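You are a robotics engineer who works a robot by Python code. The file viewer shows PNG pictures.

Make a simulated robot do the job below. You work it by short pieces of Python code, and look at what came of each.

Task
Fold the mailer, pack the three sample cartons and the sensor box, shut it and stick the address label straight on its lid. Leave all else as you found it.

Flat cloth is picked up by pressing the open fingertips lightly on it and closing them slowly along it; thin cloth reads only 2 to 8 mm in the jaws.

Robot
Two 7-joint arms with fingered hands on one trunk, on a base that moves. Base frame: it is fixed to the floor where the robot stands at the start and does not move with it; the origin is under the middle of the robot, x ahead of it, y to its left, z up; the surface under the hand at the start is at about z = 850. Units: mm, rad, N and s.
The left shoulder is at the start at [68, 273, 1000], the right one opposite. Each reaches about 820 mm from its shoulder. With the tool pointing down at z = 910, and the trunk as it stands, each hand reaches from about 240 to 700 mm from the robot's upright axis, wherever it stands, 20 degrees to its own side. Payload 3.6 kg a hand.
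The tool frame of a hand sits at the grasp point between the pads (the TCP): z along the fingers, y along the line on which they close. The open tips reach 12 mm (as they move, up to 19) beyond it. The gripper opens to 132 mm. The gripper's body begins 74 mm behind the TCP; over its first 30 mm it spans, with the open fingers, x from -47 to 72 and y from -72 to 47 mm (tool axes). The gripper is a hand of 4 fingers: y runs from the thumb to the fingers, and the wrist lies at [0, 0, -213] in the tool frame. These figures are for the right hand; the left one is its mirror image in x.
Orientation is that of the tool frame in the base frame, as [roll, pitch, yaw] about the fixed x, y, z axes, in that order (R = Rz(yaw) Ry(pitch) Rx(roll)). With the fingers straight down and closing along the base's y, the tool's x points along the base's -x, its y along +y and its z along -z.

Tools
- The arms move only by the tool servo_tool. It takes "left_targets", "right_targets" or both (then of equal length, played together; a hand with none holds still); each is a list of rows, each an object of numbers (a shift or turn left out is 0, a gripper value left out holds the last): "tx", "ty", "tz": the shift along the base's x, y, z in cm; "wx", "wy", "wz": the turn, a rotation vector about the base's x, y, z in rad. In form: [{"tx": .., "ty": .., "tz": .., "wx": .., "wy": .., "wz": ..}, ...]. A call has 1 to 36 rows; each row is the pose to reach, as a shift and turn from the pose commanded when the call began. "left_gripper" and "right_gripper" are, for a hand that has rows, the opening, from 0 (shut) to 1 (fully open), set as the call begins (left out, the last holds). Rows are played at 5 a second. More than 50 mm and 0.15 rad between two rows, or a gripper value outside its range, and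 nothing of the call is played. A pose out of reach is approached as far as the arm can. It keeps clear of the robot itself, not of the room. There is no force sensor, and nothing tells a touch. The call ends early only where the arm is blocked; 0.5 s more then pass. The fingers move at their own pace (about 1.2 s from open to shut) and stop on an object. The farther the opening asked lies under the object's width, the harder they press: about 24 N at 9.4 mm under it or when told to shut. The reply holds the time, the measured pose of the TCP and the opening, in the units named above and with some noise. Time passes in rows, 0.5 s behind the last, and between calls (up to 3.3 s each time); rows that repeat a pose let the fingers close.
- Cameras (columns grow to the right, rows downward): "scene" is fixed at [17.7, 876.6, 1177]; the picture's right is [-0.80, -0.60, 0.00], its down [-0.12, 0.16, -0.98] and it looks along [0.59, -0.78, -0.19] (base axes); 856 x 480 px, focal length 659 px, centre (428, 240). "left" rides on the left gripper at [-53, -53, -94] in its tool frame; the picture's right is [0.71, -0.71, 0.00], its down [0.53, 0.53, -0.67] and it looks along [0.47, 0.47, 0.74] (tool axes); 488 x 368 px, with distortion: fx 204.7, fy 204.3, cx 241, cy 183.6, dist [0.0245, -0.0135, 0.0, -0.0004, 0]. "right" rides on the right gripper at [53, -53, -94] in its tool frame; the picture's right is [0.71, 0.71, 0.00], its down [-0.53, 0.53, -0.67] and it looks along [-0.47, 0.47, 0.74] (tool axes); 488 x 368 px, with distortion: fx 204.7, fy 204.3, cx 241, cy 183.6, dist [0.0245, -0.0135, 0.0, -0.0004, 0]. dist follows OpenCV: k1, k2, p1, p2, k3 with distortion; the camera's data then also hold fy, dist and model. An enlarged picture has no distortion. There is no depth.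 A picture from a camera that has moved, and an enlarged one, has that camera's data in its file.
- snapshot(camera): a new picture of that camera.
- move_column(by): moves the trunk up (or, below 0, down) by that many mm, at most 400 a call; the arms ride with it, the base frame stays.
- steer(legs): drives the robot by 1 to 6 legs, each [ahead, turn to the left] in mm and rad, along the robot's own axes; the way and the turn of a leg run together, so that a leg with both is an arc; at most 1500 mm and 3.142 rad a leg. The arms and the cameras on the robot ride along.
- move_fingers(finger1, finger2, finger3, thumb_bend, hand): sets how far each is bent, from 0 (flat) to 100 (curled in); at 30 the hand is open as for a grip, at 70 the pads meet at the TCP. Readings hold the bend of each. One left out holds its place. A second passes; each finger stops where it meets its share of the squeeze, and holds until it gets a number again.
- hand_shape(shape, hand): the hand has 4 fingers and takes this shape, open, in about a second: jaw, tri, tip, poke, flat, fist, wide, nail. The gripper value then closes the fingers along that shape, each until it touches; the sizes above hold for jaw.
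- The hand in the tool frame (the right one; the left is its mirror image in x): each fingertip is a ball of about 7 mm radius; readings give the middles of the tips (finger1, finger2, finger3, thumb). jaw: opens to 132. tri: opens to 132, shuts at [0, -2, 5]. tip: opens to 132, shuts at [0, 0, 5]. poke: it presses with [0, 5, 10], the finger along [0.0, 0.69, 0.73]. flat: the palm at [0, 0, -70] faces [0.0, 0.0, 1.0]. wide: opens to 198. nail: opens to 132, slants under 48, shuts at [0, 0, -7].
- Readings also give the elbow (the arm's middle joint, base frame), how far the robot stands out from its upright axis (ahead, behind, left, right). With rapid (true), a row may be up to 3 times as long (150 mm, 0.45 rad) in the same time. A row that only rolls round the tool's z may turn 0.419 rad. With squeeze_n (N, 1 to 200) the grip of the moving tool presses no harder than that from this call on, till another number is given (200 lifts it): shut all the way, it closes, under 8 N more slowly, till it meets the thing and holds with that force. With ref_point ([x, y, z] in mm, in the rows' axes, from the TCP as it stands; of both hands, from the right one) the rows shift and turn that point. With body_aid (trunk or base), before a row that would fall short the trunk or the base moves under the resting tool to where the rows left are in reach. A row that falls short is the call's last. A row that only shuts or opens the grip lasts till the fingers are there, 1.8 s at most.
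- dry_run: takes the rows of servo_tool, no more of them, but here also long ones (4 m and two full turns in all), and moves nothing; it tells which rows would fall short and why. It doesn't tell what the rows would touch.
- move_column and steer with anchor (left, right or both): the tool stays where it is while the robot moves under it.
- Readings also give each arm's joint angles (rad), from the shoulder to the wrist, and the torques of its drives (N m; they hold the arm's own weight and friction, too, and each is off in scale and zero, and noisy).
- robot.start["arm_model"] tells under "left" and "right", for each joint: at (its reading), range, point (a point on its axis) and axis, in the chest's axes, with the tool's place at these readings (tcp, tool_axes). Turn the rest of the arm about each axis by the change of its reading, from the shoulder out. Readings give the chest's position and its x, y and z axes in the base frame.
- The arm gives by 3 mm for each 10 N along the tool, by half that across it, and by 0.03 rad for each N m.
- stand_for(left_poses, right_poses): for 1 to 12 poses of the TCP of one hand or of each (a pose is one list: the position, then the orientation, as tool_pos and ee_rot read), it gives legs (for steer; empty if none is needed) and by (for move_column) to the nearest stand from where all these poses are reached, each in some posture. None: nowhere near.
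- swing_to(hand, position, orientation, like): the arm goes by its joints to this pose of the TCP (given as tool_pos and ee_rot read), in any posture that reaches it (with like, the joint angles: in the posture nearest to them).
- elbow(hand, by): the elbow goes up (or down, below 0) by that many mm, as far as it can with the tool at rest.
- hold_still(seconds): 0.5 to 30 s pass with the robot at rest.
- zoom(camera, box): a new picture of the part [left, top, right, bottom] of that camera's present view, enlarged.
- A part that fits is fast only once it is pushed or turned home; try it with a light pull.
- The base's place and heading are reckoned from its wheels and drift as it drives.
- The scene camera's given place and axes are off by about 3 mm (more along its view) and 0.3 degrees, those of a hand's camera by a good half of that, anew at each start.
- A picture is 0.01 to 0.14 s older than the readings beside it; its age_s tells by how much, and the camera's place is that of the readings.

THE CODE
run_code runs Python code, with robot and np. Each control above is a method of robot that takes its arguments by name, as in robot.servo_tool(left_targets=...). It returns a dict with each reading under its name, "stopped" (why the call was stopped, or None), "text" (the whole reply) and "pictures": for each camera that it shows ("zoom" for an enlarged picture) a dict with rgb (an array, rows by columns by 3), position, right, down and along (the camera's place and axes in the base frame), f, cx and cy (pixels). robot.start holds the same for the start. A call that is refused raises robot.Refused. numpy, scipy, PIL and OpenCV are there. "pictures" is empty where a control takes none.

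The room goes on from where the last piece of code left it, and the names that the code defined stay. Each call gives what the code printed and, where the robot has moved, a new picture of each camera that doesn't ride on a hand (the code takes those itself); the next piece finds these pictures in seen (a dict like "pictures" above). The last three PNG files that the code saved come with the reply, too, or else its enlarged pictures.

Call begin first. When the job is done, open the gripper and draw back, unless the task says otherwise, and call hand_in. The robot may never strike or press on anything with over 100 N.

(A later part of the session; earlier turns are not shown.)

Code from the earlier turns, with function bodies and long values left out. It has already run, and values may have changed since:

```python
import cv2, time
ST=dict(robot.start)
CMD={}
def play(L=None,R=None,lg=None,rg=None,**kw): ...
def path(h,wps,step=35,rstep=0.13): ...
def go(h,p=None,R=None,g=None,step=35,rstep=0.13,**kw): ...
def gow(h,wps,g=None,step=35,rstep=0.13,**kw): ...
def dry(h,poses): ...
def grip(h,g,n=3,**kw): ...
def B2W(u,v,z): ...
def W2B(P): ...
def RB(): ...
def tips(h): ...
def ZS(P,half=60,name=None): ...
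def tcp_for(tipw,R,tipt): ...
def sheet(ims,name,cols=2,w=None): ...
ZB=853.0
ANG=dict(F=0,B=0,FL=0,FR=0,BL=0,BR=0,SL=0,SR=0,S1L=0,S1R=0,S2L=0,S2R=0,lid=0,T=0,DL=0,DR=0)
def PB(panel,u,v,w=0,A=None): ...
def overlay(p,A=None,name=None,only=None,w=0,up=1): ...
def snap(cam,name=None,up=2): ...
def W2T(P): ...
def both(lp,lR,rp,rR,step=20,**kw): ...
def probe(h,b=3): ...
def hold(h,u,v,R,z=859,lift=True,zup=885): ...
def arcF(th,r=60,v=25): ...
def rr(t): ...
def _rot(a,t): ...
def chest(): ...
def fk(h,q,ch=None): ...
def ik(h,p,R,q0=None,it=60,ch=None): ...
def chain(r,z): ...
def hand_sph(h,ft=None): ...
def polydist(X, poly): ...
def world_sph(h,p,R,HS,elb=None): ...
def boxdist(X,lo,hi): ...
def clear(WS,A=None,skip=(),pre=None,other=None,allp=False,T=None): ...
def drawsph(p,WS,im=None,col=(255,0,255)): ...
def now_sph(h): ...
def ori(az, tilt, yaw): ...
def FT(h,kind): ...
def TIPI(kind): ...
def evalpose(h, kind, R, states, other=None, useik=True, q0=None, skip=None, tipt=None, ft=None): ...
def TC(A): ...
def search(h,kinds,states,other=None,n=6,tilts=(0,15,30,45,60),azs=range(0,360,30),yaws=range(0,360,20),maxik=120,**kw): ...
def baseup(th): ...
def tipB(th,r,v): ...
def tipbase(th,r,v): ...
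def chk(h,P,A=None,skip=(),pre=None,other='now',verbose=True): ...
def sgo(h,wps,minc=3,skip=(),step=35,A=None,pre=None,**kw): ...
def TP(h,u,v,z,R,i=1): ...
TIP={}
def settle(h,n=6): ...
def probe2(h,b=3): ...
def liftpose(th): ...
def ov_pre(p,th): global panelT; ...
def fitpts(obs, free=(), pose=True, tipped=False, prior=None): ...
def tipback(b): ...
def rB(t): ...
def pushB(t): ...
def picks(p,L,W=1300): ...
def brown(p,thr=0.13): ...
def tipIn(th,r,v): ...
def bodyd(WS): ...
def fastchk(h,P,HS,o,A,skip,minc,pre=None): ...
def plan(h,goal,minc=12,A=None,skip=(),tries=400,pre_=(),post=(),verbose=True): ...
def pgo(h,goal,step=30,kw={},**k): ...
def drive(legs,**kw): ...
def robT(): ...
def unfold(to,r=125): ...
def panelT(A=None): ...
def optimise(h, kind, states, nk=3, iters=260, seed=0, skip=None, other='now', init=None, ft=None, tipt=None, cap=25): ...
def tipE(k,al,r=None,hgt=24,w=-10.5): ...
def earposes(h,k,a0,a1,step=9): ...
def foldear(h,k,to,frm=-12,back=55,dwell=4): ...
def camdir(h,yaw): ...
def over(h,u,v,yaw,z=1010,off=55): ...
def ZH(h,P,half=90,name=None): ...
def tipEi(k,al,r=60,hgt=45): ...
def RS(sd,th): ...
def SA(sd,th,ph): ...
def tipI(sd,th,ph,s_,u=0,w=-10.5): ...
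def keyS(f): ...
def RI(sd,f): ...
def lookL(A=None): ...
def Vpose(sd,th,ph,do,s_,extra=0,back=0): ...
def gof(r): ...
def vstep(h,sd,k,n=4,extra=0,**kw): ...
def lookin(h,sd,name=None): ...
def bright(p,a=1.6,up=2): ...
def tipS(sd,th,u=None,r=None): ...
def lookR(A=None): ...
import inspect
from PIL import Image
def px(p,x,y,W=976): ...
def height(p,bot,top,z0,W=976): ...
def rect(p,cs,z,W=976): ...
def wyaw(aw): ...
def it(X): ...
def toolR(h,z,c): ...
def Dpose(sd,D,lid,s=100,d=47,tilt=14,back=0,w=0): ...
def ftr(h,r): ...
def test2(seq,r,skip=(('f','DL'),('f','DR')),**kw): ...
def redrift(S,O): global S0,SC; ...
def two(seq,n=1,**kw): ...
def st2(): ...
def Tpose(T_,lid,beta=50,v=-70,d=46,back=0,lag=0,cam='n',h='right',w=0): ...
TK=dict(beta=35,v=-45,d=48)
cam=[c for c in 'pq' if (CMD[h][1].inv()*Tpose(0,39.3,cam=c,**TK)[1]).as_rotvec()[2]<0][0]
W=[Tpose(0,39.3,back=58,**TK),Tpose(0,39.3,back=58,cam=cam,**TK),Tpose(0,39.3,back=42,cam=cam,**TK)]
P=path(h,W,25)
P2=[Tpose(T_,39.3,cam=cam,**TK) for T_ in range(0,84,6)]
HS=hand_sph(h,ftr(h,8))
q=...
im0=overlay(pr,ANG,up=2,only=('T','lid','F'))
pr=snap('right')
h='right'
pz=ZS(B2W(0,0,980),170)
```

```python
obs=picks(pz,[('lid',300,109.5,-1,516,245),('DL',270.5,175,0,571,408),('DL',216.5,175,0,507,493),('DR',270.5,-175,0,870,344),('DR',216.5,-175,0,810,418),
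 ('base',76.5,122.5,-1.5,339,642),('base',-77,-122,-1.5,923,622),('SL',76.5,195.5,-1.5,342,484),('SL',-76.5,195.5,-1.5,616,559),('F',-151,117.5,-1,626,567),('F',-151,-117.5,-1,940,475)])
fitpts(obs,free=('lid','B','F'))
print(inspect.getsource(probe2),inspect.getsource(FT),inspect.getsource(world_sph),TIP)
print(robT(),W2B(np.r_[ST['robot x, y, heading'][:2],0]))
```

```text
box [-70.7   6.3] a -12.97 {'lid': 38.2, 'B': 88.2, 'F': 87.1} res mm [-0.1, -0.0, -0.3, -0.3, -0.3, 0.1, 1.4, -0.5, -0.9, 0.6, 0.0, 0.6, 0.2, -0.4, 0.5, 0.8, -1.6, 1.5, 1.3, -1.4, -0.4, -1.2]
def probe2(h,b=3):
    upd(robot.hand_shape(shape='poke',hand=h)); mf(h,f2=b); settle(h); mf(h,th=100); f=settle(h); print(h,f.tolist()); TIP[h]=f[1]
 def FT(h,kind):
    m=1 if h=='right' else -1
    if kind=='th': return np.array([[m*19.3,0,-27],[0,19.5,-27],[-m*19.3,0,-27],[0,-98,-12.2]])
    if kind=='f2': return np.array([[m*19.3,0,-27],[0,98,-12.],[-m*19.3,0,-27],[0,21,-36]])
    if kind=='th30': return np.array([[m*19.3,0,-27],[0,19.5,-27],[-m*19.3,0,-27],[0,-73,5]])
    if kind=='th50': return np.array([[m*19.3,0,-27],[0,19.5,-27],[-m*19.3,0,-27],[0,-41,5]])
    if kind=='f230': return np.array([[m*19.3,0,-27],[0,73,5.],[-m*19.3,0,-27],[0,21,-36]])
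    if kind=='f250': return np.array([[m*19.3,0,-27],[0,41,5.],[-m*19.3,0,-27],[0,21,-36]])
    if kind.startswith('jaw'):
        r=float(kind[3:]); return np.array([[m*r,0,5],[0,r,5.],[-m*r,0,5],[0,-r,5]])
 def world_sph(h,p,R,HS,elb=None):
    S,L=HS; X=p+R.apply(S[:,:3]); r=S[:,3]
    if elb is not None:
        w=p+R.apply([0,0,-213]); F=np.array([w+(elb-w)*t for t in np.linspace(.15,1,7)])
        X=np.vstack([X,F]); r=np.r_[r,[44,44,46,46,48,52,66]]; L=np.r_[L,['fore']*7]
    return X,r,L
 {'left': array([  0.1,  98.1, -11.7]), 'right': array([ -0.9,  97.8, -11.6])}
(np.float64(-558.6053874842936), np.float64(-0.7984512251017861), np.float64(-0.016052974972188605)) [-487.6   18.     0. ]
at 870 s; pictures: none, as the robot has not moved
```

```python
h='left'
def brace2(vc,t,az=180,r=66,z=895,gap=1.5,yaw=135,up=0,bk=0):
    R=ori(az,t,yaw); ft=np.array(FT('left','jaw%d'%r)); X=RB().inv().apply(R.apply(ft)); i=np.argsort(X[:,0])[:2]
    ub_=PB('B',76.5+(z-853),0,-1.5)[0]+7+gap+bk
    m=ft[i].mean(0); return tcp_for(B2W(ub_,vc,z+up),R,m),R
for r in (50,66):
  HS=hand_sph(h,FT(h,'jaw%d'%r))
  for vc in (45,60):
    for t in (0,8,15,22):
        p,R=brace2(vc,t,r=r); q,e,PP=ik(h,p,R,None,it=150)
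        c=clear(world_sph(h,p,R,HS,PP[3]),ANG,(),allp=True)[:4]
        print(r,vc,t,'e%.3f'%e,'q4 %.2f'%q[3],W2B(PP[3]).round(0),[(round(float(x[0])),str(x[1]),x[2]) for x in c])
HS=hand_sph(h,FT(h,'f2'))
for vt in (40,55):
  for az,t in ((90,15),(90,25),(120,25),(140,30)):
    for yaw in (180,172):
        R=ori(az,t,yaw); p=tcp_for(B2W(88,vt,905),R,TIP[h]); q,e,PP=ik(h,p,R,None,it=150)
        c=clear(world_sph(h,p,R,HS,PP[3]),ANG,(),allp=True)[:4]
        print(vt,az,t,yaw,'e%.3f'%e,'q4 %.2f'%q[3],W2B(PP[3]).round(0),[(round(float(x[0])),str(x[1]),x[2]) for x in c])
```

```text
50 45 0 e0.065 q4 0.25 [-149.  175. 1196.] [(-8, 'f1m', 'B'), (-6, 'f1m', 'lid'), (15, 'f0m', 'DL'), (18, 'f0m', 'S2L')]
50 45 8 e0.001 q4 0.44 [-141.  193. 1204.] [(-10, 'f1m', 'B'), (-9, 'f0m', 'lid'), (15, 'f0m', 'DL'), (17, 'f0m', 'S2L')]
50 45 15 e0.000 q4 0.80 [-126.  232. 1225.] [(-9, 'f1m', 'B'), (-7, 'f0p', 'lid'), (14, 'f0p', 'DL'), (17, 'f0m', 'S2L')]
50 45 22 e0.001 q4 1.01 [-121.  249. 1240.] [(-8, 'f0p', 'lid'), (-8, 'f1d', 'B'), (15, 'f0p', 'DL'), (17, 'f0m', 'S2L')]
50 60 0 e0.050 q4 0.26 [-147.  183. 1195.] [(-8, 'f1m', 'B'), (-6, 'f1m', 'lid'), (1, 'f0m', 'DL'), (5, 'f0m', 'S2L')]
50 60 8 e0.001 q4 0.57 [-132.  216. 1211.] [(-10, 'f1m', 'B'), (-9, 'f0m', 'lid'), (0, 'f0m', 'DL'), (3, 'f0m', 'S2L')]
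50 60 15 e0.001 q4 0.87 [-123.  248. 1230.] [(-9, 'f0m', 'B'), (-7, 'f0p', 'lid'), (-1, 'f0p', 'DL'), (2, 'f0m', 'S2L')]
50 60 22 e0.000 q4 1.06 [-119.  263. 1243.] [(-8, 'f0p', 'lid'), (-8, 'f1d', 'B'), (0, 'f0p', 'DL'), (2, 'f0m', 'S2L')]
66 45 0 e0.095 q4 0.32 [-144.  186. 1198.] [(-3, 'f1m', 'B'), (0, 'f1m', 'lid'), (14, 'f0m', 'DL'), (15, 'f0m', 'S2L')]
66 45 8 e0.014 q4 0.19 [-155.  164. 1194.] [(-5, 'f1m', 'B'), (-5, 'f1m', 'lid'), (12, 'f0m', 'DL'), (14, 'f0m', 'S2L')]
66 45 15 e0.000 q4 0.69 [-129.  221. 1220.] [(-9, 'f1m', 'B'), (-7, 'f0m', 'lid'), (12, 'f0m', 'DL'), (13, 'f0m', 'S2L')]
66 45 22 e0.001 q4 0.94 [-122.  244. 1237.] [(-9, 'f1m', 'B'), (-9, 'f0m', 'lid'), (11, 'f0m', 'DL'), (12, 'f0m', 'S2L')]
66 60 0 e0.077 q4 0.24 [-147.  181. 1195.] [(-3, 'f1m', 'B'), (0, 'f1m', 'lid'), (4, 'f0m', 'DL'), (5, 'f0m', 'BL')]
66 60 8 e0.001 q4 0.32 [-144.  186. 1199.] [(-5, 'f0m', 'B'), (-5, 'f0m', 'lid'), (0, 'f0m', 'DL'), (3, 'f0m', 'S2L')]
66 60 15 e0.000 q4 0.77 [-125.  238. 1225.] [(-9, 'f1m', 'B'), (-7, 'f0m', 'lid'), (-2, 'f0m', 'DL'), (1, 'f0m', 'S2L')]
66 60 22 e0.001 q4 0.99 [-120.  258. 1241.] [(-9, 'f1m', 'B'), (-9, 'f0m', 'lid'), (-3, 'f0m', 'DL'), (-1, 'f0m', 'S2L')]
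40 90 15 180 e0.000 q4 0.91 [-128.  331. 1202.] [(-2, 'f1m', 'B'), (-2, 'f1m', 'lid'), (1, 'f3d', 'BL'), (2, 'f3d', 'SL')]
40 90 15 172 e0.001 q4 0.78 [-128.  315. 1195.] [(-1, 'f1d', 'B'), (1, 'f1m', 'lid'), (9, 'f0m', 'SL'), (11, 'f3d', 'BL')]
40 90 25 180 e0.000 q4 0.85 [-137.  342. 1177.] [(-2, 'f1p', 'B'), (-2, 'f1p', 'lid'), (1, 'f0m', 'SL'), (1, 'f3d', 'BL')]
40 90 25 172 e0.001 q4 0.71 [-136.  323. 1170.] [(-1, 'f1d', 'B'), (3, 'f1p', 'lid'), (4, 'f0m', 'SL'), (7, 'f0m', 'BL')]
40 120 25 180 e0.000 q4 1.15 [-136.  369. 1202.] [(-9, 'f1p', 'lid'), (-9, 'f1p', 'B'), (-4, 'f1p', 'DL'), (-1, 'f3d', 'BL')]
40 120 25 172 e0.000 q4 1.07 [-135.  362. 1196.] [(-4, 'f1p', 'B'), (-4, 'f1p', 'lid'), (2, 'f1p', 'DL'), (5, 'f0m', 'SL')]
40 140 30 180 e0.000 q4 1.32 [-134.  376. 1218.] [(-10, 'f1m', 'B'), (-9, 'f1p', 'DL'), (-6, 'f1p', 'lid'), (-3, 'f3d', 'BL')]
40 140 30 172 e0.000 q4 1.26 [-133.  371. 1218.] [(-10, 'f1p', 'B'), (-9, 'f1p', 'lid'), (-4, 'f1p', 'DL'), (2, 'f1p', 'S1L')]
55 90 15 180 e0.000 q4 0.93 [-129.  343. 1204.] [(-2, 'f1m', 'B'), (-2, 'f1m', 'lid'), (4, 'f1p', 'DL'), (8, 'f3d', 'SL')]
55 90 15 172 e0.000 q4 0.81 [-129.  327. 1196.] [(-1, 'f1d', 'B'), (1, 'f1m', 'lid'), (9, 'f1p', 'DL'), (13, 'f1p', 'BL')]
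55 90 25 180 e0.000 q4 0.86 [-138.  352. 1178.] [(-2, 'f1p', 'B'), (-2, 'f1p', 'lid'), (1, 'f1p', 'BL'), (1, 'f1p', 'DL')]
55 90 25 172 e0.001 q4 0.73 [-137.  334. 1171.] [(-1, 'f1d', 'B'), (3, 'f1p', 'lid'), (6, 'f1p', 'BL'), (7, 'f1p', 'DL')]
55 120 25 180 e0.002 q4 1.17 [-139.  380. 1203.] [(-9, 'f1p', 'lid'), (-9, 'f1p', 'B'), (-6, 'f1p', 'DL'), (-3, 'f1p', 'S1L')]
55 120 25 172 e0.000 q4 1.09 [-138.  372. 1197.] [(-4, 'f1p', 'B'), (-4, 'f1p', 'lid'), (-1, 'f1p', 'DL'), (2, 'f1p', 'SL')]
55 140 30 180 e0.000 q4 1.33 [-137.  386. 1220.] [(-10, 'f1p', 'DL'), (-10, 'f1m', 'B'), (-6, 'f1p', 'S1L'), (-6, 'f1p', 'lid')]
55 140 30 172 e0.000 q4 1.28 [-136.  383. 1219.] [(-10, 'f1p', 'B'), (-9, 'f1p', 'lid'), (-7, 'f1p', 'DL'), (-2, 'f1p', 'S1L')]
at 870 s; pictures: none, as the robot has not moved
```

```python
h='left'; HS=hand_sph(h,FT(h,'jaw66'))
for bk in (6,8,10,12):
    p,R=brace2(42,15,bk=bk,z=890); q,e,PP=ik(h,p,R,None,it=150); WSL=world_sph(h,p,R,HS,PP[3])
    c=clear(WSL,ANG,(),allp=True)[:8]
    print(bk,'e%.3f'%e,'q',np.round(q,1),[(round(float(x[0])),str(x[1]),x[2]) for x in c])
TK=dict(beta=35,v=35,d=48,cam='p'); lid0=float(ANG['lid'])
q=np.array(ST['right_joint angles']); HSR=hand_sph('right',ftr('right',8))
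for T_,b in [(0,58),(0,0)]+[(t,0) for t in range(10,101,10)]:
    p,R=Tpose(T_,lid0,back=b,**TK); q,e,PP=ik('right',p,R,q); A=dict(ANG); A['T']=T_
    c=clear(world_sph('right',p,R,HSR,PP[3]),A,(('f','T'),),other=WSL,allp=True)[:3]; print(T_,'e%.3f'%e,[(round(float(x[0])),str(x[1]),x[2]) for x in c],np.round(q,1),W2T(PP[3]).round(0),W2T(PP[5]).round(0))
print(dry('right',path('right',[Tpose(0,lid0,back=58,**TK),Tpose(0,lid0,**TK)])+[Tpose(t,lid0,**TK) for t in range(5,91,5)])[:300])
```

```text
6 e0.001 q [ 1.4  0.1 -1.7  0.6  1.6 -1.  -1.5] [(-4, 'f1m', 'B'), (-4, 'f1m', 'lid'), (17, 'f0m', 'DL'), (19, 'f0m', 'S2L'), (21, 'fore', 'T'), (21, 'f0m', 'S1L'), (21, 'f0m', 'BL'), (25, 'f0m', 'SL')]
8 e0.001 q [ 1.4  0.1 -1.7  0.6  1.6 -1.  -1.5] [(-2, 'f1m', 'B'), (-2, 'f1m', 'lid'), (17, 'f0m', 'DL'), (20, 'f0m', 'S2L'), (20, 'fore', 'T'), (22, 'f0m', 'S1L'), (22, 'f0m', 'BL'), (26, 'f0m', 'SL')]
10 e0.002 q [ 1.4  0.1 -1.7  0.5  1.6 -1.  -1.5] [(0, 'f1m', 'B'), (0, 'f1m', 'lid'), (18, 'f0m', 'DL'), (20, 'fore', 'T'), (21, 'f0m', 'S2L'), (23, 'f0m', 'BL'), (23, 'f0m', 'S1L'), (26, 'f0m', 'SL')]
12 e0.000 q [ 1.4  0.1 -1.7  0.5  1.6 -1.  -1.6] [(2, 'f1m', 'B'), (2, 'f1m', 'lid'), (18, 'fore', 'T'), (19, 'f0m', 'DL'), (22, 'f0m', 'S2L'), (24, 'f0m', 'BL'), (24, 'f0m', 'S1L'), (27, 'f0m', 'SL')]
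0 e0.001 [(61, 'f0m', 'other:fore'), (68, 'palm', 'T'), (83, 'f1d', 'lid')] [ 0.9  0.4 -0.6  2.2  0.7 -1.5  1.9] [-283. -347. 1087.] [-236. -126. 1268.]
0 e0.000 [(21, 'palm', 'T'), (28, 'f0m', 'other:fore'), (36, 'f1d', 'lid')] [ 0.8  0.3 -0.7  2.   0.7 -1.4  1.8] [-286. -324. 1077.] [-210.  -91. 1230.]
10 e0.000 [(21, 'palm', 'T'), (36, 'f1d', 'lid'), (37, 'f0m', 'other:fore')] [ 0.8  0.3 -0.8  2.1  0.5 -1.3  1.8] [-302. -336. 1060.] [-239.  -92. 1204.]
20 e0.000 [(21, 'palm', 'T'), (36, 'f1d', 'lid'), (45, 'f0m', 'other:fore')] [ 0.7  0.3 -0.9  2.1  0.2 -1.2  1.8] [-321. -346. 1043.] [-264.  -94. 1173.]
30 e0.000 [(21, 'palm', 'T'), (37, 'f1d', 'lid'), (54, 'f0m', 'other:fore')] [ 0.6  0.3 -0.9  2.1  0.  -1.1  1.8] [-344. -354. 1026.] [-283.  -95. 1138.]
40 e0.000 [(21, 'palm', 'T'), (37, 'f1d', 'lid'), (64, 'f0m', 'other:fore')] [ 0.5  0.4 -1.   2.1 -0.2 -0.9  1.8] [-370. -359. 1008.] [-296.  -95. 1101.]
50 e0.001 [(21, 'palm', 'T'), (37, 'f1d', 'lid'), (73, 'f0m', 'other:fore')] [ 0.4  0.3 -1.   2.  -0.5 -0.7  1.8] [-399. -359.  991.] [-301.  -96. 1062.]
60 e0.000 [(21, 'palm', 'T'), (37, 'f1d', 'lid'), (72, 'palm', 'F')] [ 0.3  0.3 -1.   1.9 -0.8 -0.5  1.9] [-437. -346.  972.] [-300.  -96. 1022.]
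70 e0.001 [(21, 'palm', 'T'), (37, 'f1d', 'lid'), (50, 'palm', 'F')] [-0.  -0.  -0.6  1.8 -1.4  0.1  2. ] [-527. -262.  949.] [-293.  -95.  984.]
80 e0.000 [(21, 'palm', 'T'), (28, 'palm', 'F'), (38, 'f1d', 'lid')] [-0.1 -0.3 -0.4  1.6 -1.1  0.5  1.4] [-551. -191.  962.] [-278.  -94.  947.]
90 e0.000 [(6, 'palm', 'F'), (21, 'palm', 'T'), (29, 'wrist', 'table')] [-0.  -0.3 -0.3  1.4 -0.8  0.7  1.1] [-524. -196.  961.] [-258.  -93.  913.]
100 e0.001 [(-10, 'wrist', 'table'), (-9, 'palm', 'F'), (21, 'palm', 'T')] [ 0.1 -0.3 -0.2  1.2 -0.8  1.   0.9] [-492. -188.  968.] [-232.  -92.  883.]
every row is in reach
right fingertips at the last pose, as now bent (base frame): [[338.0, 47.0, 1027.0], [349.0, 12.0, 1041.0], [371.0, 6.0, 1008.0], [362.0, 42.0, 995.0]]
at 870 s; pictures: scene
```

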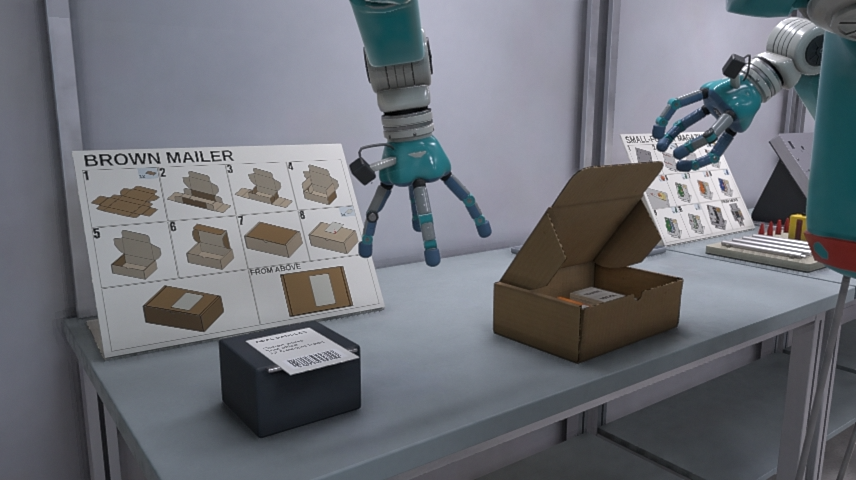

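```python
h='left'
grip(h,gof(66),2)
HS=hand_sph(h,FT(h,'jaw66'))
BK=dict(vc=42,t=18,z=898)
for bk in (8,10,12):
    p,R=brace2(bk=bk,**BK); q,e,PP=ik(h,p,R,None,it=150); c=clear(world_sph(h,p,R,HS,PP[3]),ANG,(),allp=True)[:6]
    print(bk,'e%.3f'%e,'q',np.round(q,1),[(round(float(x[0])),str(x[1]),x[2]) for x in c])
g0=brace2(bk=24,up=25,**BK); g0=(g0[0]+RB().apply([0,130,0]),g0[1])
W=[g0,brace2(bk=24,up=15,**BK),brace2(bk=20,**BK)]
P=path(h,W,25); print(chk(h,P),dry(h,P)[:250])
```

```text
8 e0.000 q [ 1.5  0.2 -1.7  0.7  1.6 -1.  -1.4] [(-3, 'f1m', 'B'), (-2, 'f1m', 'lid'), (16, 'f0m', 'DL'), (19, 'f0m', 'S2L'), (21, 'f0m', 'S1L'), (22, 'f0m', 'BL')]
10 e0.000 q [ 1.5  0.2 -1.7  0.7  1.6 -1.  -1.4] [(-1, 'f1m', 'B'), (0, 'f1m', 'lid'), (17, 'f0m', 'DL'), (20, 'f0m', 'S2L'), (22, 'f0m', 'S1L'), (23, 'f0m', 'BL')]
12 e0.000 q [ 1.5  0.2 -1.7  0.7  1.6 -1.  -1.4] [(1, 'f1m', 'B'), (2, 'f1m', 'lid'), (18, 'f0m', 'DL'), (22, 'f0m', 'S2L'), (23, 'f0m', 'S1L'), (24, 'f0m', 'BL')]
  chk left (10.5, 'f1m', 'B', 14) of 15 q [1.45, 0.15, -1.7, 0.58, 1.58, -0.99, -1.49]
(10.5, 'f1m', 'B', 14) every row is in reach
left fingertips at the last pose, as now bent (base frame): [[518.0, 41.0, 897.0], [497.0, -48.0, 897.0], [583.0, -68.0, 926.0], [603.0, 22.0, 927.0]]
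at 871 s; pictures: scene
```

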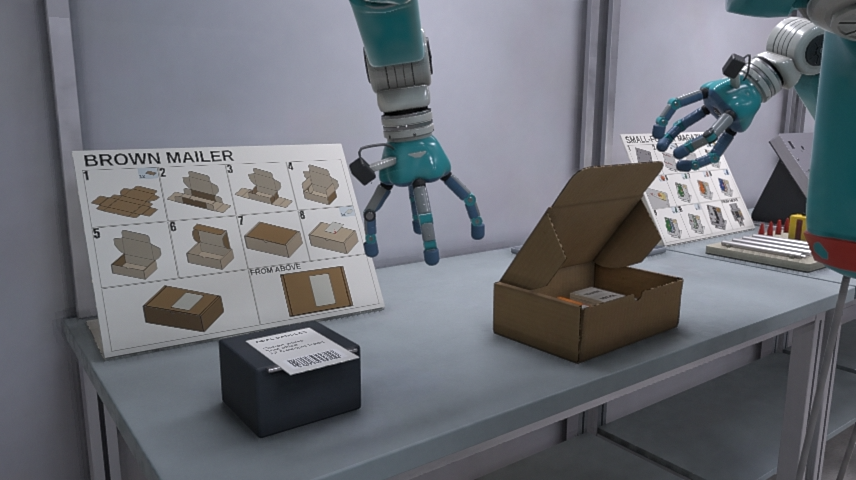

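```python
h='left'
gow(h,W[:1],step=30)
print(W2B(ST['left_elbow']))
sgo(h,W[1:],minc=5,step=20)
print(W2B(ST['left_elbow']),W2B(ST['left_tool_pos'])-W2B(CMD[h][0]),np.round(ST['left_joint angles'],1))
print([(round(float(x[0])),str(x[1]),x[2]) for x in clear(now_sph(h),ANG,(),allp=True)[:9]])
pl=snap('left'); Image.fromarray(overlay(pl,ANG,up=2,only=('B','lid','SL'))).save('b.png')
overlay(ZS(B2W(30,0,990),170),ANG,'a.png',only=('F','B','SR','SL','lid','T','DL','DR'),up=1.5)
```

```text
[-121.1  341.2 1257.7]
  chk left (9.0, 'f0m', 'B', 7) of 8 q [1.44, 0.15, -1.69, 0.58, 1.55, -0.99, -1.49]
[-132.6  214.8 1221.1] [-4.9 -3.1 -1.9] [ 1.4  0.2 -1.7  0.6  1.5 -1.  -1.4]
[(4, 'f0m', 'B'), (4, 'f0m', 'lid'), (22, 'f0m', 'DL'), (25, 'f0m', 'S2L'), (27, 'f0m', 'S1L'), (27, 'fore', 'T'), (28, 'f0m', 'BL'), (31, 'f0m', 'SL'), (38, 'f1d', 'table')]
at 875 s; pictures: scene, b.png, a.png
```

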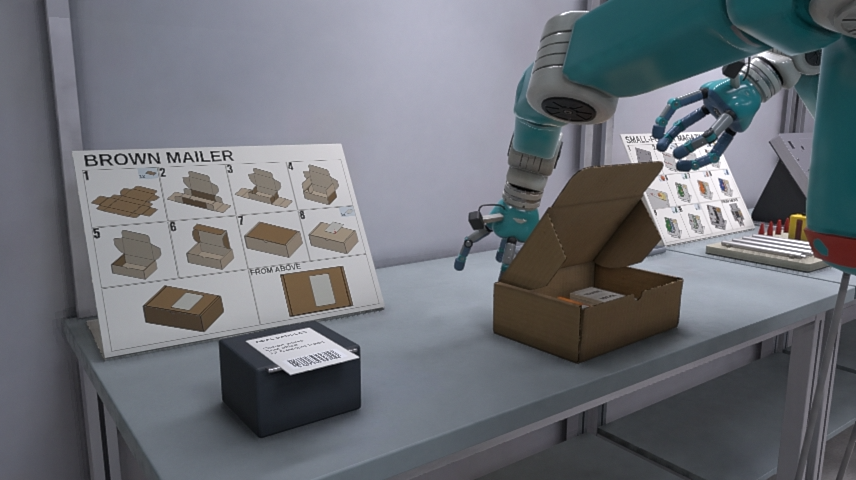

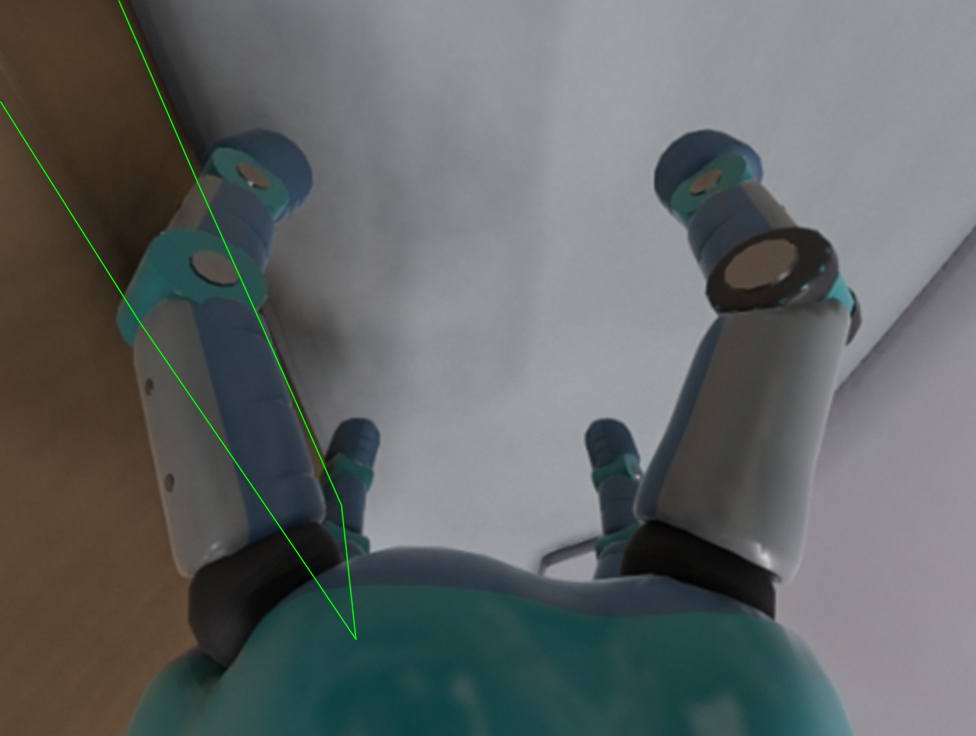

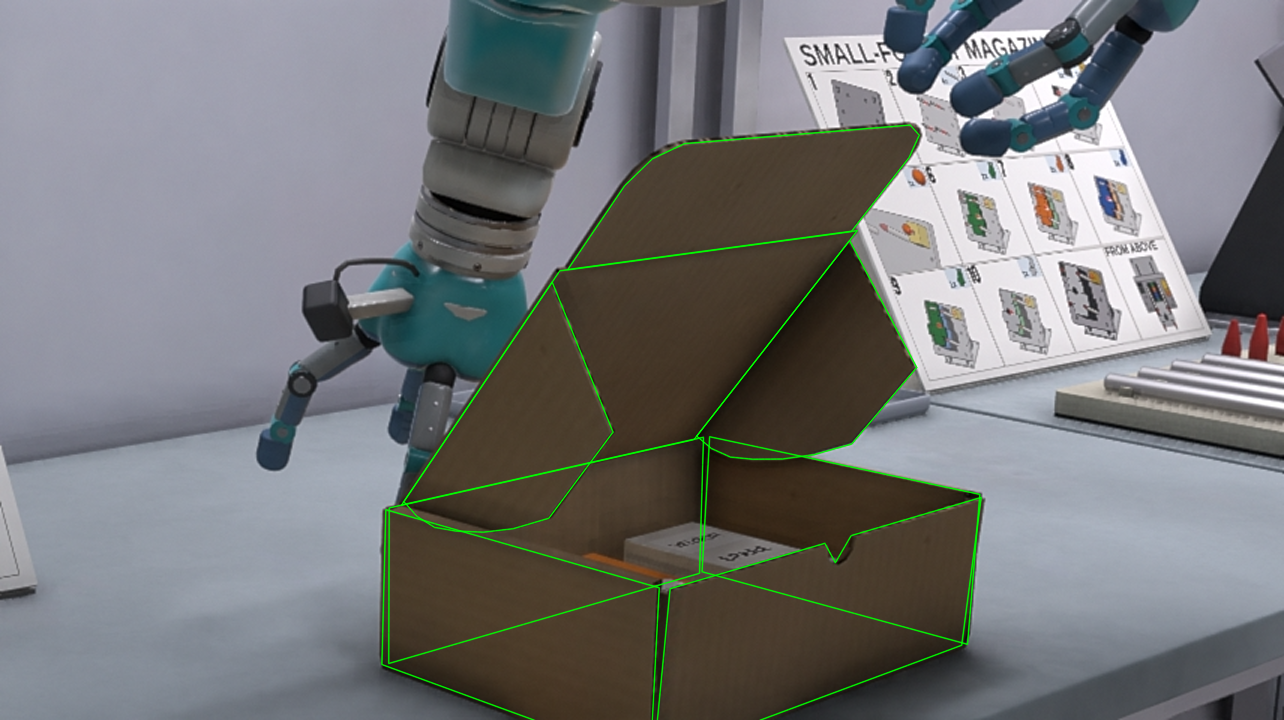

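```python
go('left',*brace2(bk=16.5,**BK),step=2)
print([(round(float(x[0])),str(x[1]),x[2]) for x in clear(now_sph('left'),ANG,(),allp=True)[:3]])
h='right'; TK=dict(beta=35,v=35,d=48,cam='p')
sgo(h,[Tpose(0,lid0,back=58,**TK),Tpose(0,lid0,back=42,**TK)],minc=5,step=25)
pr=snap('right'); im0=overlay(pr,ANG,up=2,only=('T','lid','F'))
play(R=[Tpose(0,lid0,back=b,**TK) for b in (32,22,12,5,0,0)])
print(W2B(ST['right_tool_pos'])-W2B(CMD[h][0]))
grip(h,0.0,5)
print(ST['right_grip_width'],ST['right_fingertips'])
play(R=[Tpose(T_,lid0,**TK) for T_ in (3,6,10,14,18,22,26,30,35,35)])
ANG['T']=35
print(W2B(ST['right_tool_pos'])-W2B(CMD[h][0]),np.round(ST['right_joint angles'],1),W2B(ST['left_tool_pos'])-W2B(CMD['left'][0]),ST['left_fingertips'])
pr=snap('right')
sheet([im0,overlay(pr,ANG,up=2,only=('T','lid','F'))],'b.png',2,800)
overlay(ZS(B2W(-20,0,990),160),ANG,'a.png',only=('F','B','SR','SL','lid','T','DL','DR'),up=1.5)
```

```text
[(2, 'f0m', 'B'), (2, 'f0m', 'lid'), (19, 'f0m', 'DL')]
  chk right (9.3, 'f1d', 'T', 4) of 5 q [0.84, 0.34, -0.66, 2.12, 0.71, -1.49, 1.84]
[-0.3  0.2  0.2]
4.2 [[8.3, -0.1, 4.2], [0.5, 8.4, 4.7], [-7.3, -0.4, 4.8], [-0.1, -5.6, 3.1]]
[-0.8  0.8 -1.3] [ 0.6  0.3 -1.   2.1 -0.1 -1.   1.8] [-2.6 -0.5 -0.7] [[-65.1, -0.2, 4.5], [0.0, 65.2, 5.9], [65.3, 0.6, 4.9], [0.1, -65.0, 5.1]]
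at 883 s; pictures: scene, b.png, a.png
```

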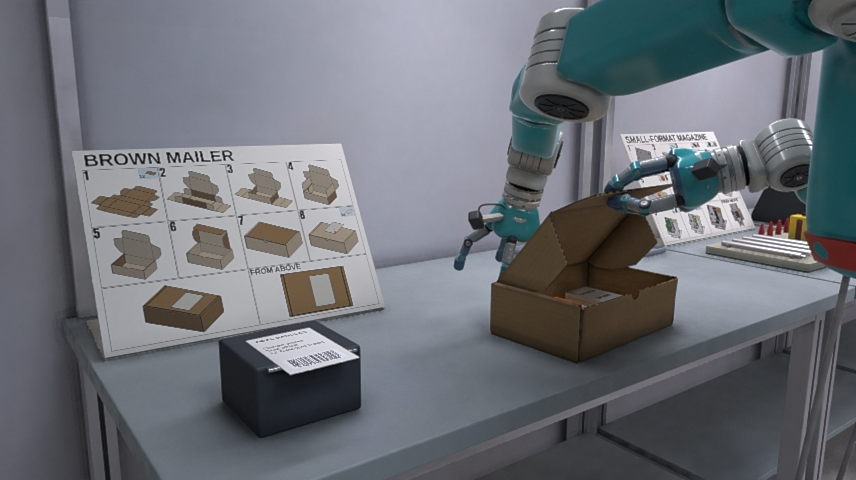

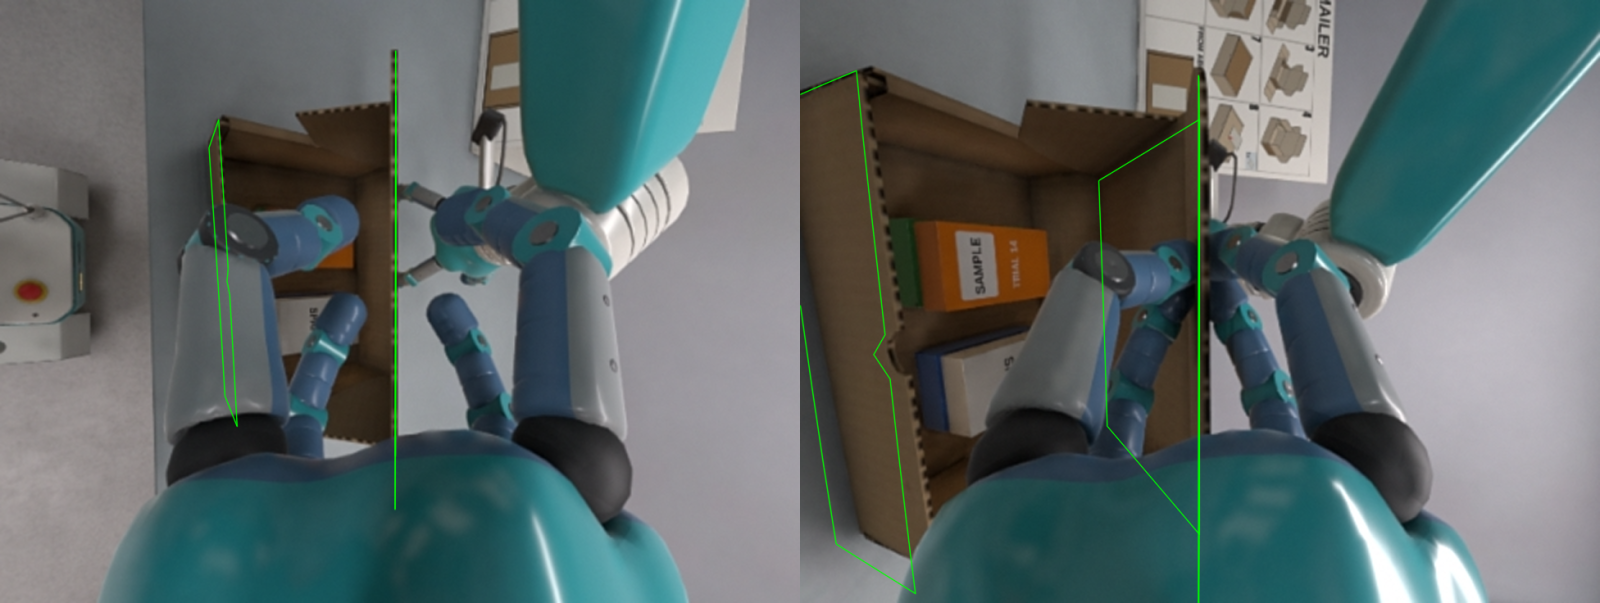

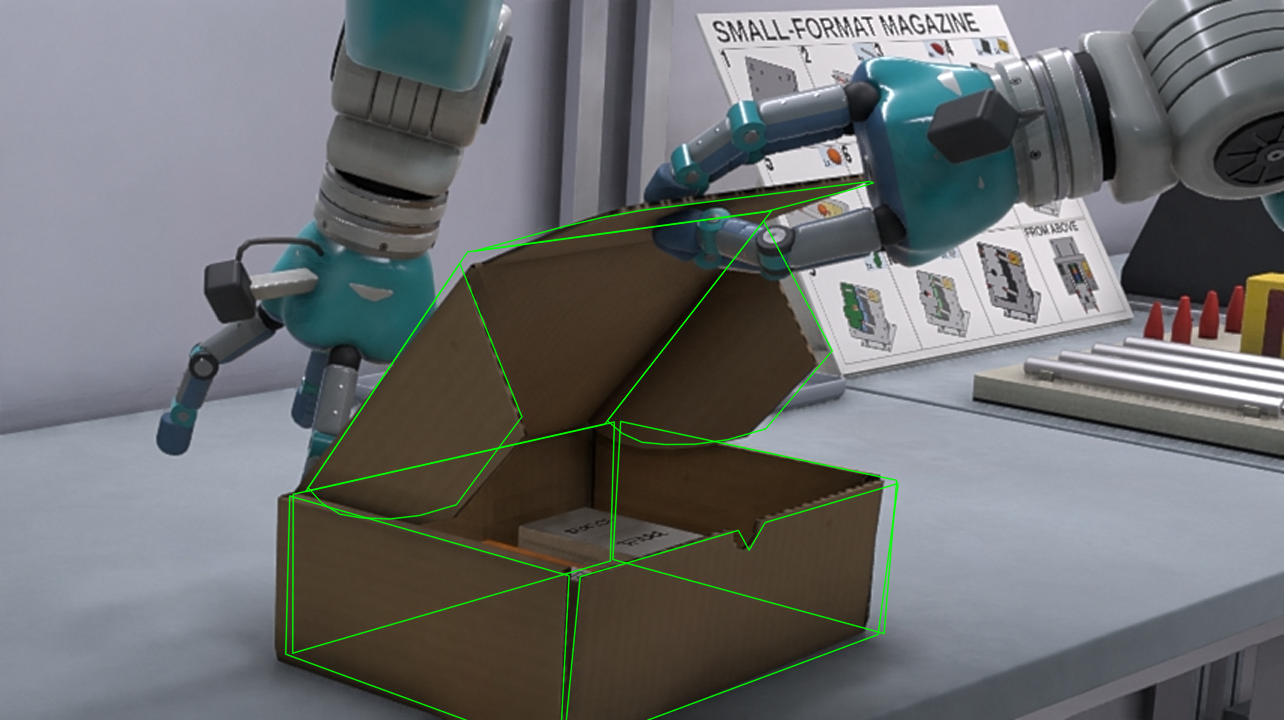

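```python
pz=ZS(B2W(-20,0,990),160)
obs=picks(pz,[('lid',300,109.5,-1,474,265),('DL',270.5,175,0,525,437),('DL',216.5,175,0,457,516),('DR',270.5,-175,0,817,366),
 ('base',76.5,122.5,-1.5,276,660),('base',-77,-122,-1.5,867,627),('SL',76.5,195.5,-1.5,278,497),('SL',-76.5,195.5,-1.5,569,577),('F',-151,-117.5,-1,883,481)],W=1284)
fitpts(obs,free=('lid','B'))
def pinchstate(h='right'):
    X=W2B(tips(h).mean(0)); M=panelT()['lid']; x=(X-[0,0,ZB]-M[:3,3])@M[:3,:3]; d=np.hypot(x[0]-300,x[2]); T_=np.degrees(np.arctan2(x[2],x[0]-300))
    return T_,d,x[1]
print(pinchstate()); ANG['T']=pinchstate()[0]
print([(round(float(x[0])),str(x[1]),x[2]) for x in clear(now_sph('left'),ANG,(),allp=True)[:3]],W2B(tips('left')))
overlay(pz,ANG,'a.png',only=('F','B','SR','SL','lid','T','DL','DR'),up=1.5)
pl=snap('left'); Image.fromarray(overlay(pl,ANG,up=2,only=('B','lid','SL'))).save('b.png')
```

```text
box [-66.4   8.8] a -10.60 {'lid': 42.0, 'B': 87.9} res mm [0.5, 0.2, 0.4, -0.4, -1.4, 0.9, 0.4, -0.9, 0.5, 0.4, -0.5, 1.4, 1.4, 0.8, -0.8, -0.7, -0.4, -1.1]
(np.float64(24.82742227889493), np.float64(47.54274715350171), np.float64(35.42055525192463))
[(-1, 'f1m', 'B'), (0, 'f1m', 'lid'), (24, 'f0m', 'DL')] [[101.2  81.  897.9]
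 [ 98.  -11.2 896.9]
 [185.  -14.8 926.2]
 [188.8  77.6 925.7]]
at 883 s; pictures: a.png, b.png
```

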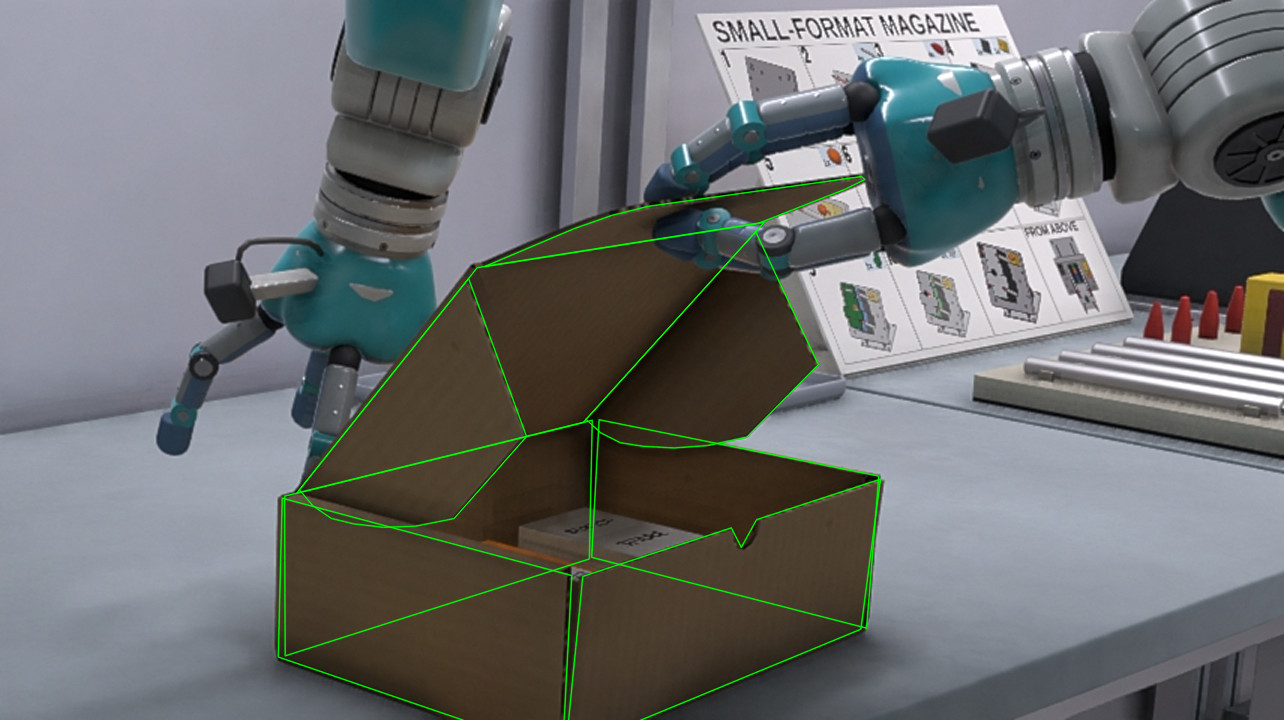

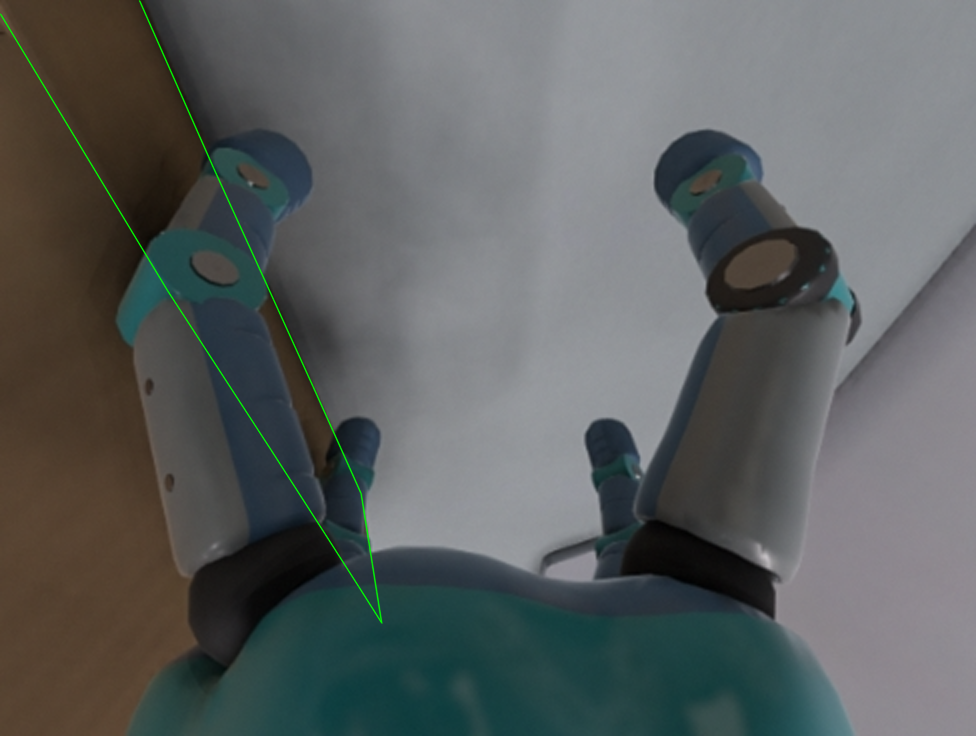

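```python
h='right'; TK=dict(beta=35,v=35.4,d=47.5,cam='p')
seq=[(29,41.7,-5),(33,41.4,-4),(38,41,-3),(43,40.7,-2),(48,40.4,-1),(54,40,0),(60,40,0),(60,40,0)]
play(R=[Tpose(T_,l,lag=lag,**TK) for T_,l,lag in seq])
ANG.update(T=60,lid=40)
print(W2B(ST['right_tool_pos'])-W2B(CMD[h][0]),np.round(ST['right_joint angles'],1),W2B(ST['left_tool_pos'])-W2B(CMD['left'][0]),ST['left_fingertips'])
pr=snap('right')
Image.fromarray(overlay(pr,ANG,up=2,only=('T','lid','F','DL'))).save('b.png')
pz=ZS(B2W(-20,0,990),160); overlay(pz,ANG,'a.png',only=('F','B','SR','SL','lid','T','DL','DR'),up=1.5)
q=np.array(ST['right_joint angles']); PT=[]
for T_ in range(65,101,5):
    lag=max(0,(T_-62)*0.6); p,R=Tpose(T_,40,lag=lag,**TK); PT.append((p,R)); q,e,PP=ik('right',p,R,q); A=dict(ANG); A['T']=T_
    c=clear(world_sph('right',p,R,HSR,PP[3]),A,(('f','T'),),allp=True)[:3]; c2=clear(world_sph('right',p,R,HSR,PP[3]),A,[('f%dd'%i,'T') for i in range(4)])
    print(T_,'e%.3f'%e,[(round(float(x[0])),str(x[1]),x[2]) for x in c],c2)
print(dry(h,PT)[:200])
```

```text
[-1.9  2.7 -0.8] [ 0.3  0.3 -0.9  1.9 -0.8 -0.4  1.8] [-2.9 -0.4 -0.6] [[-65.1, -0.2, 4.5], [-0.4, 66.1, 6.2], [65.3, 0.6, 4.9], [-0.1, -65.8, 4.6]]
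65 e0.001 [(20, 'palm', 'T'), (37, 'f1d', 'lid'), (60, 'palm', 'F')] (np.float64(3.191473916034221), np.str_('f1m'), 'T')
70 e0.001 [(20, 'palm', 'T'), (36, 'f1d', 'lid'), (53, 'palm', 'F')] (np.float64(3.222445022453231), np.str_('f1m'), 'T')
75 e0.001 [(20, 'palm', 'T'), (36, 'f1d', 'lid'), (46, 'palm', 'F')] (np.float64(3.213062930410345), np.str_('f1m'), 'T')
80 e0.000 [(21, 'palm', 'T'), (36, 'f1d', 'lid'), (39, 'palm', 'F')] (np.float64(2.475944875190015), np.str_('f3m'), 'T')
85 e0.000 [(21, 'palm', 'T'), (32, 'palm', 'F'), (36, 'f1d', 'lid')] (np.float64(1.4004712813878601), np.str_('f3m'), 'T')
90 e0.000 [(21, 'palm', 'T'), (25, 'palm', 'F'), (35, 'f1d', 'lid')] (np.float64(0.3244989343342155), np.str_('f3m'), 'T')
95 e0.000 [(18, 'palm', 'F'), (21, 'palm', 'T'), (35, 'f1d', 'lid')] (np.float64(-0.748682824510265), np.str_('f3m'), 'T')
100 e0.000 [(11, 'palm', 'F'), (22, 'palm', 'T'), (35, 'f1d', 'lid')] (np.float64(-1.8144577616864925), np.str_('f3m'), 'T')
every row is in reach
right fingertips at the last pose, as now bent (base frame): [[357.0, 31.0, 1012.0], [362.0, 21.0, 1015.0], [366.0, 21.0, 1005.0], [362.0, 29.0, 1003.0]]
at 886 s; pictures: scene, b.png, a.png
```

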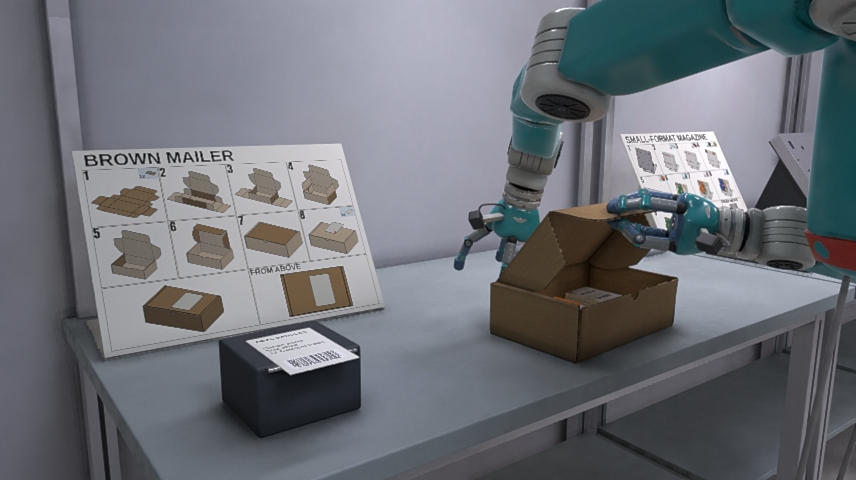

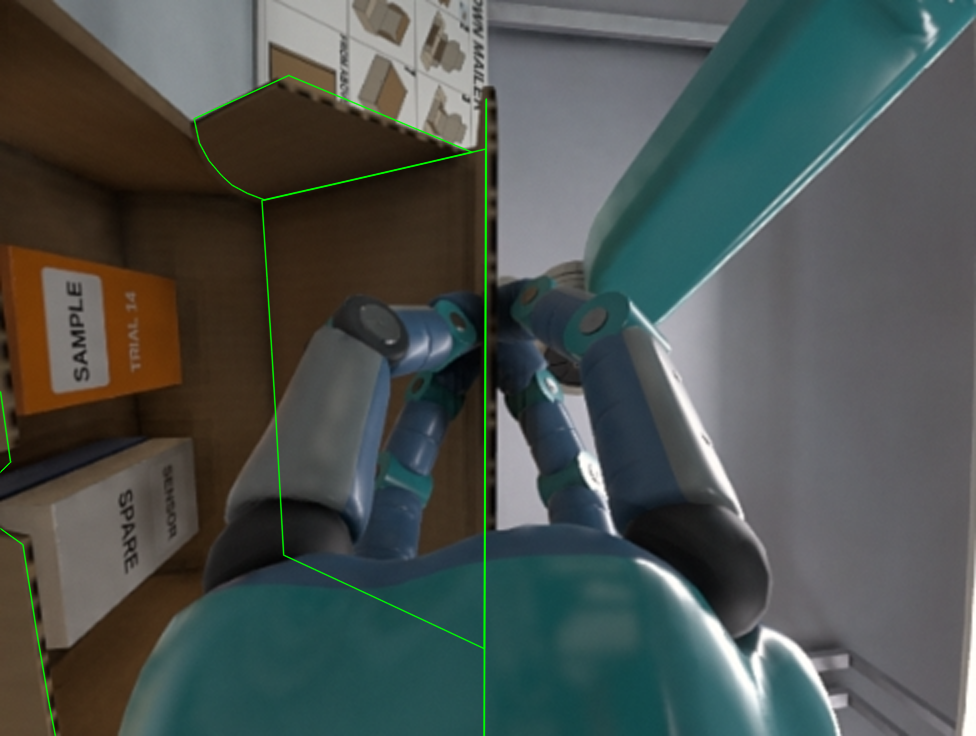

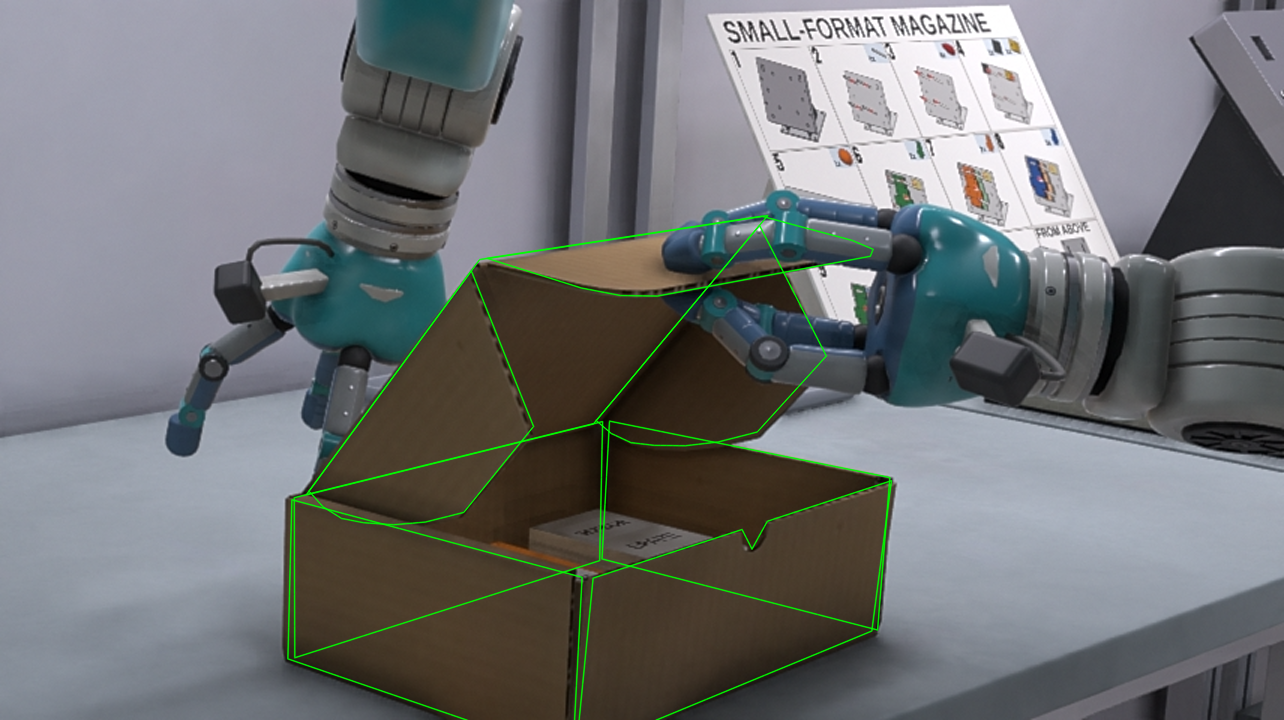

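```python
h='right'
play(R=PT[:7]+[Tpose(97,40,lag=21,**TK)]*3)
ANG.update(T=97)
print(W2B(ST['right_tool_pos'])-W2B(CMD[h][0]),np.round(ST['right_joint angles'],1))
pz=ZS(B2W(-20,0,990),160); overlay(pz,ANG,'a.png',only=('F','B','SR','SL','lid','T','DL','DR'),up=1.5)
play(R=[Tpose(T_,40,lag=max(0,(T_-62)*0.6),**TK) for T_ in (90,83,76,70,65,62,62)])
grip(h,gof(30),5)
ANG.update(T=60)
pr=snap('right')
Image.fromarray(overlay(pr,ANG,up=2,only=('T','lid','F','DL'))).save('b.png')
pz=ZS(B2W(-20,0,990),160); overlay(pz,ANG,'c.png',only=('F','B','SR','SL','lid','T','DL','DR'),up=1.5)
```

```text
[-5.4  4.   7.4] [ 0.  -0.1 -0.5  1.6 -0.7  0.4  1.2]
at 893 s; pictures: scene, a.png, b.png, c.png
```

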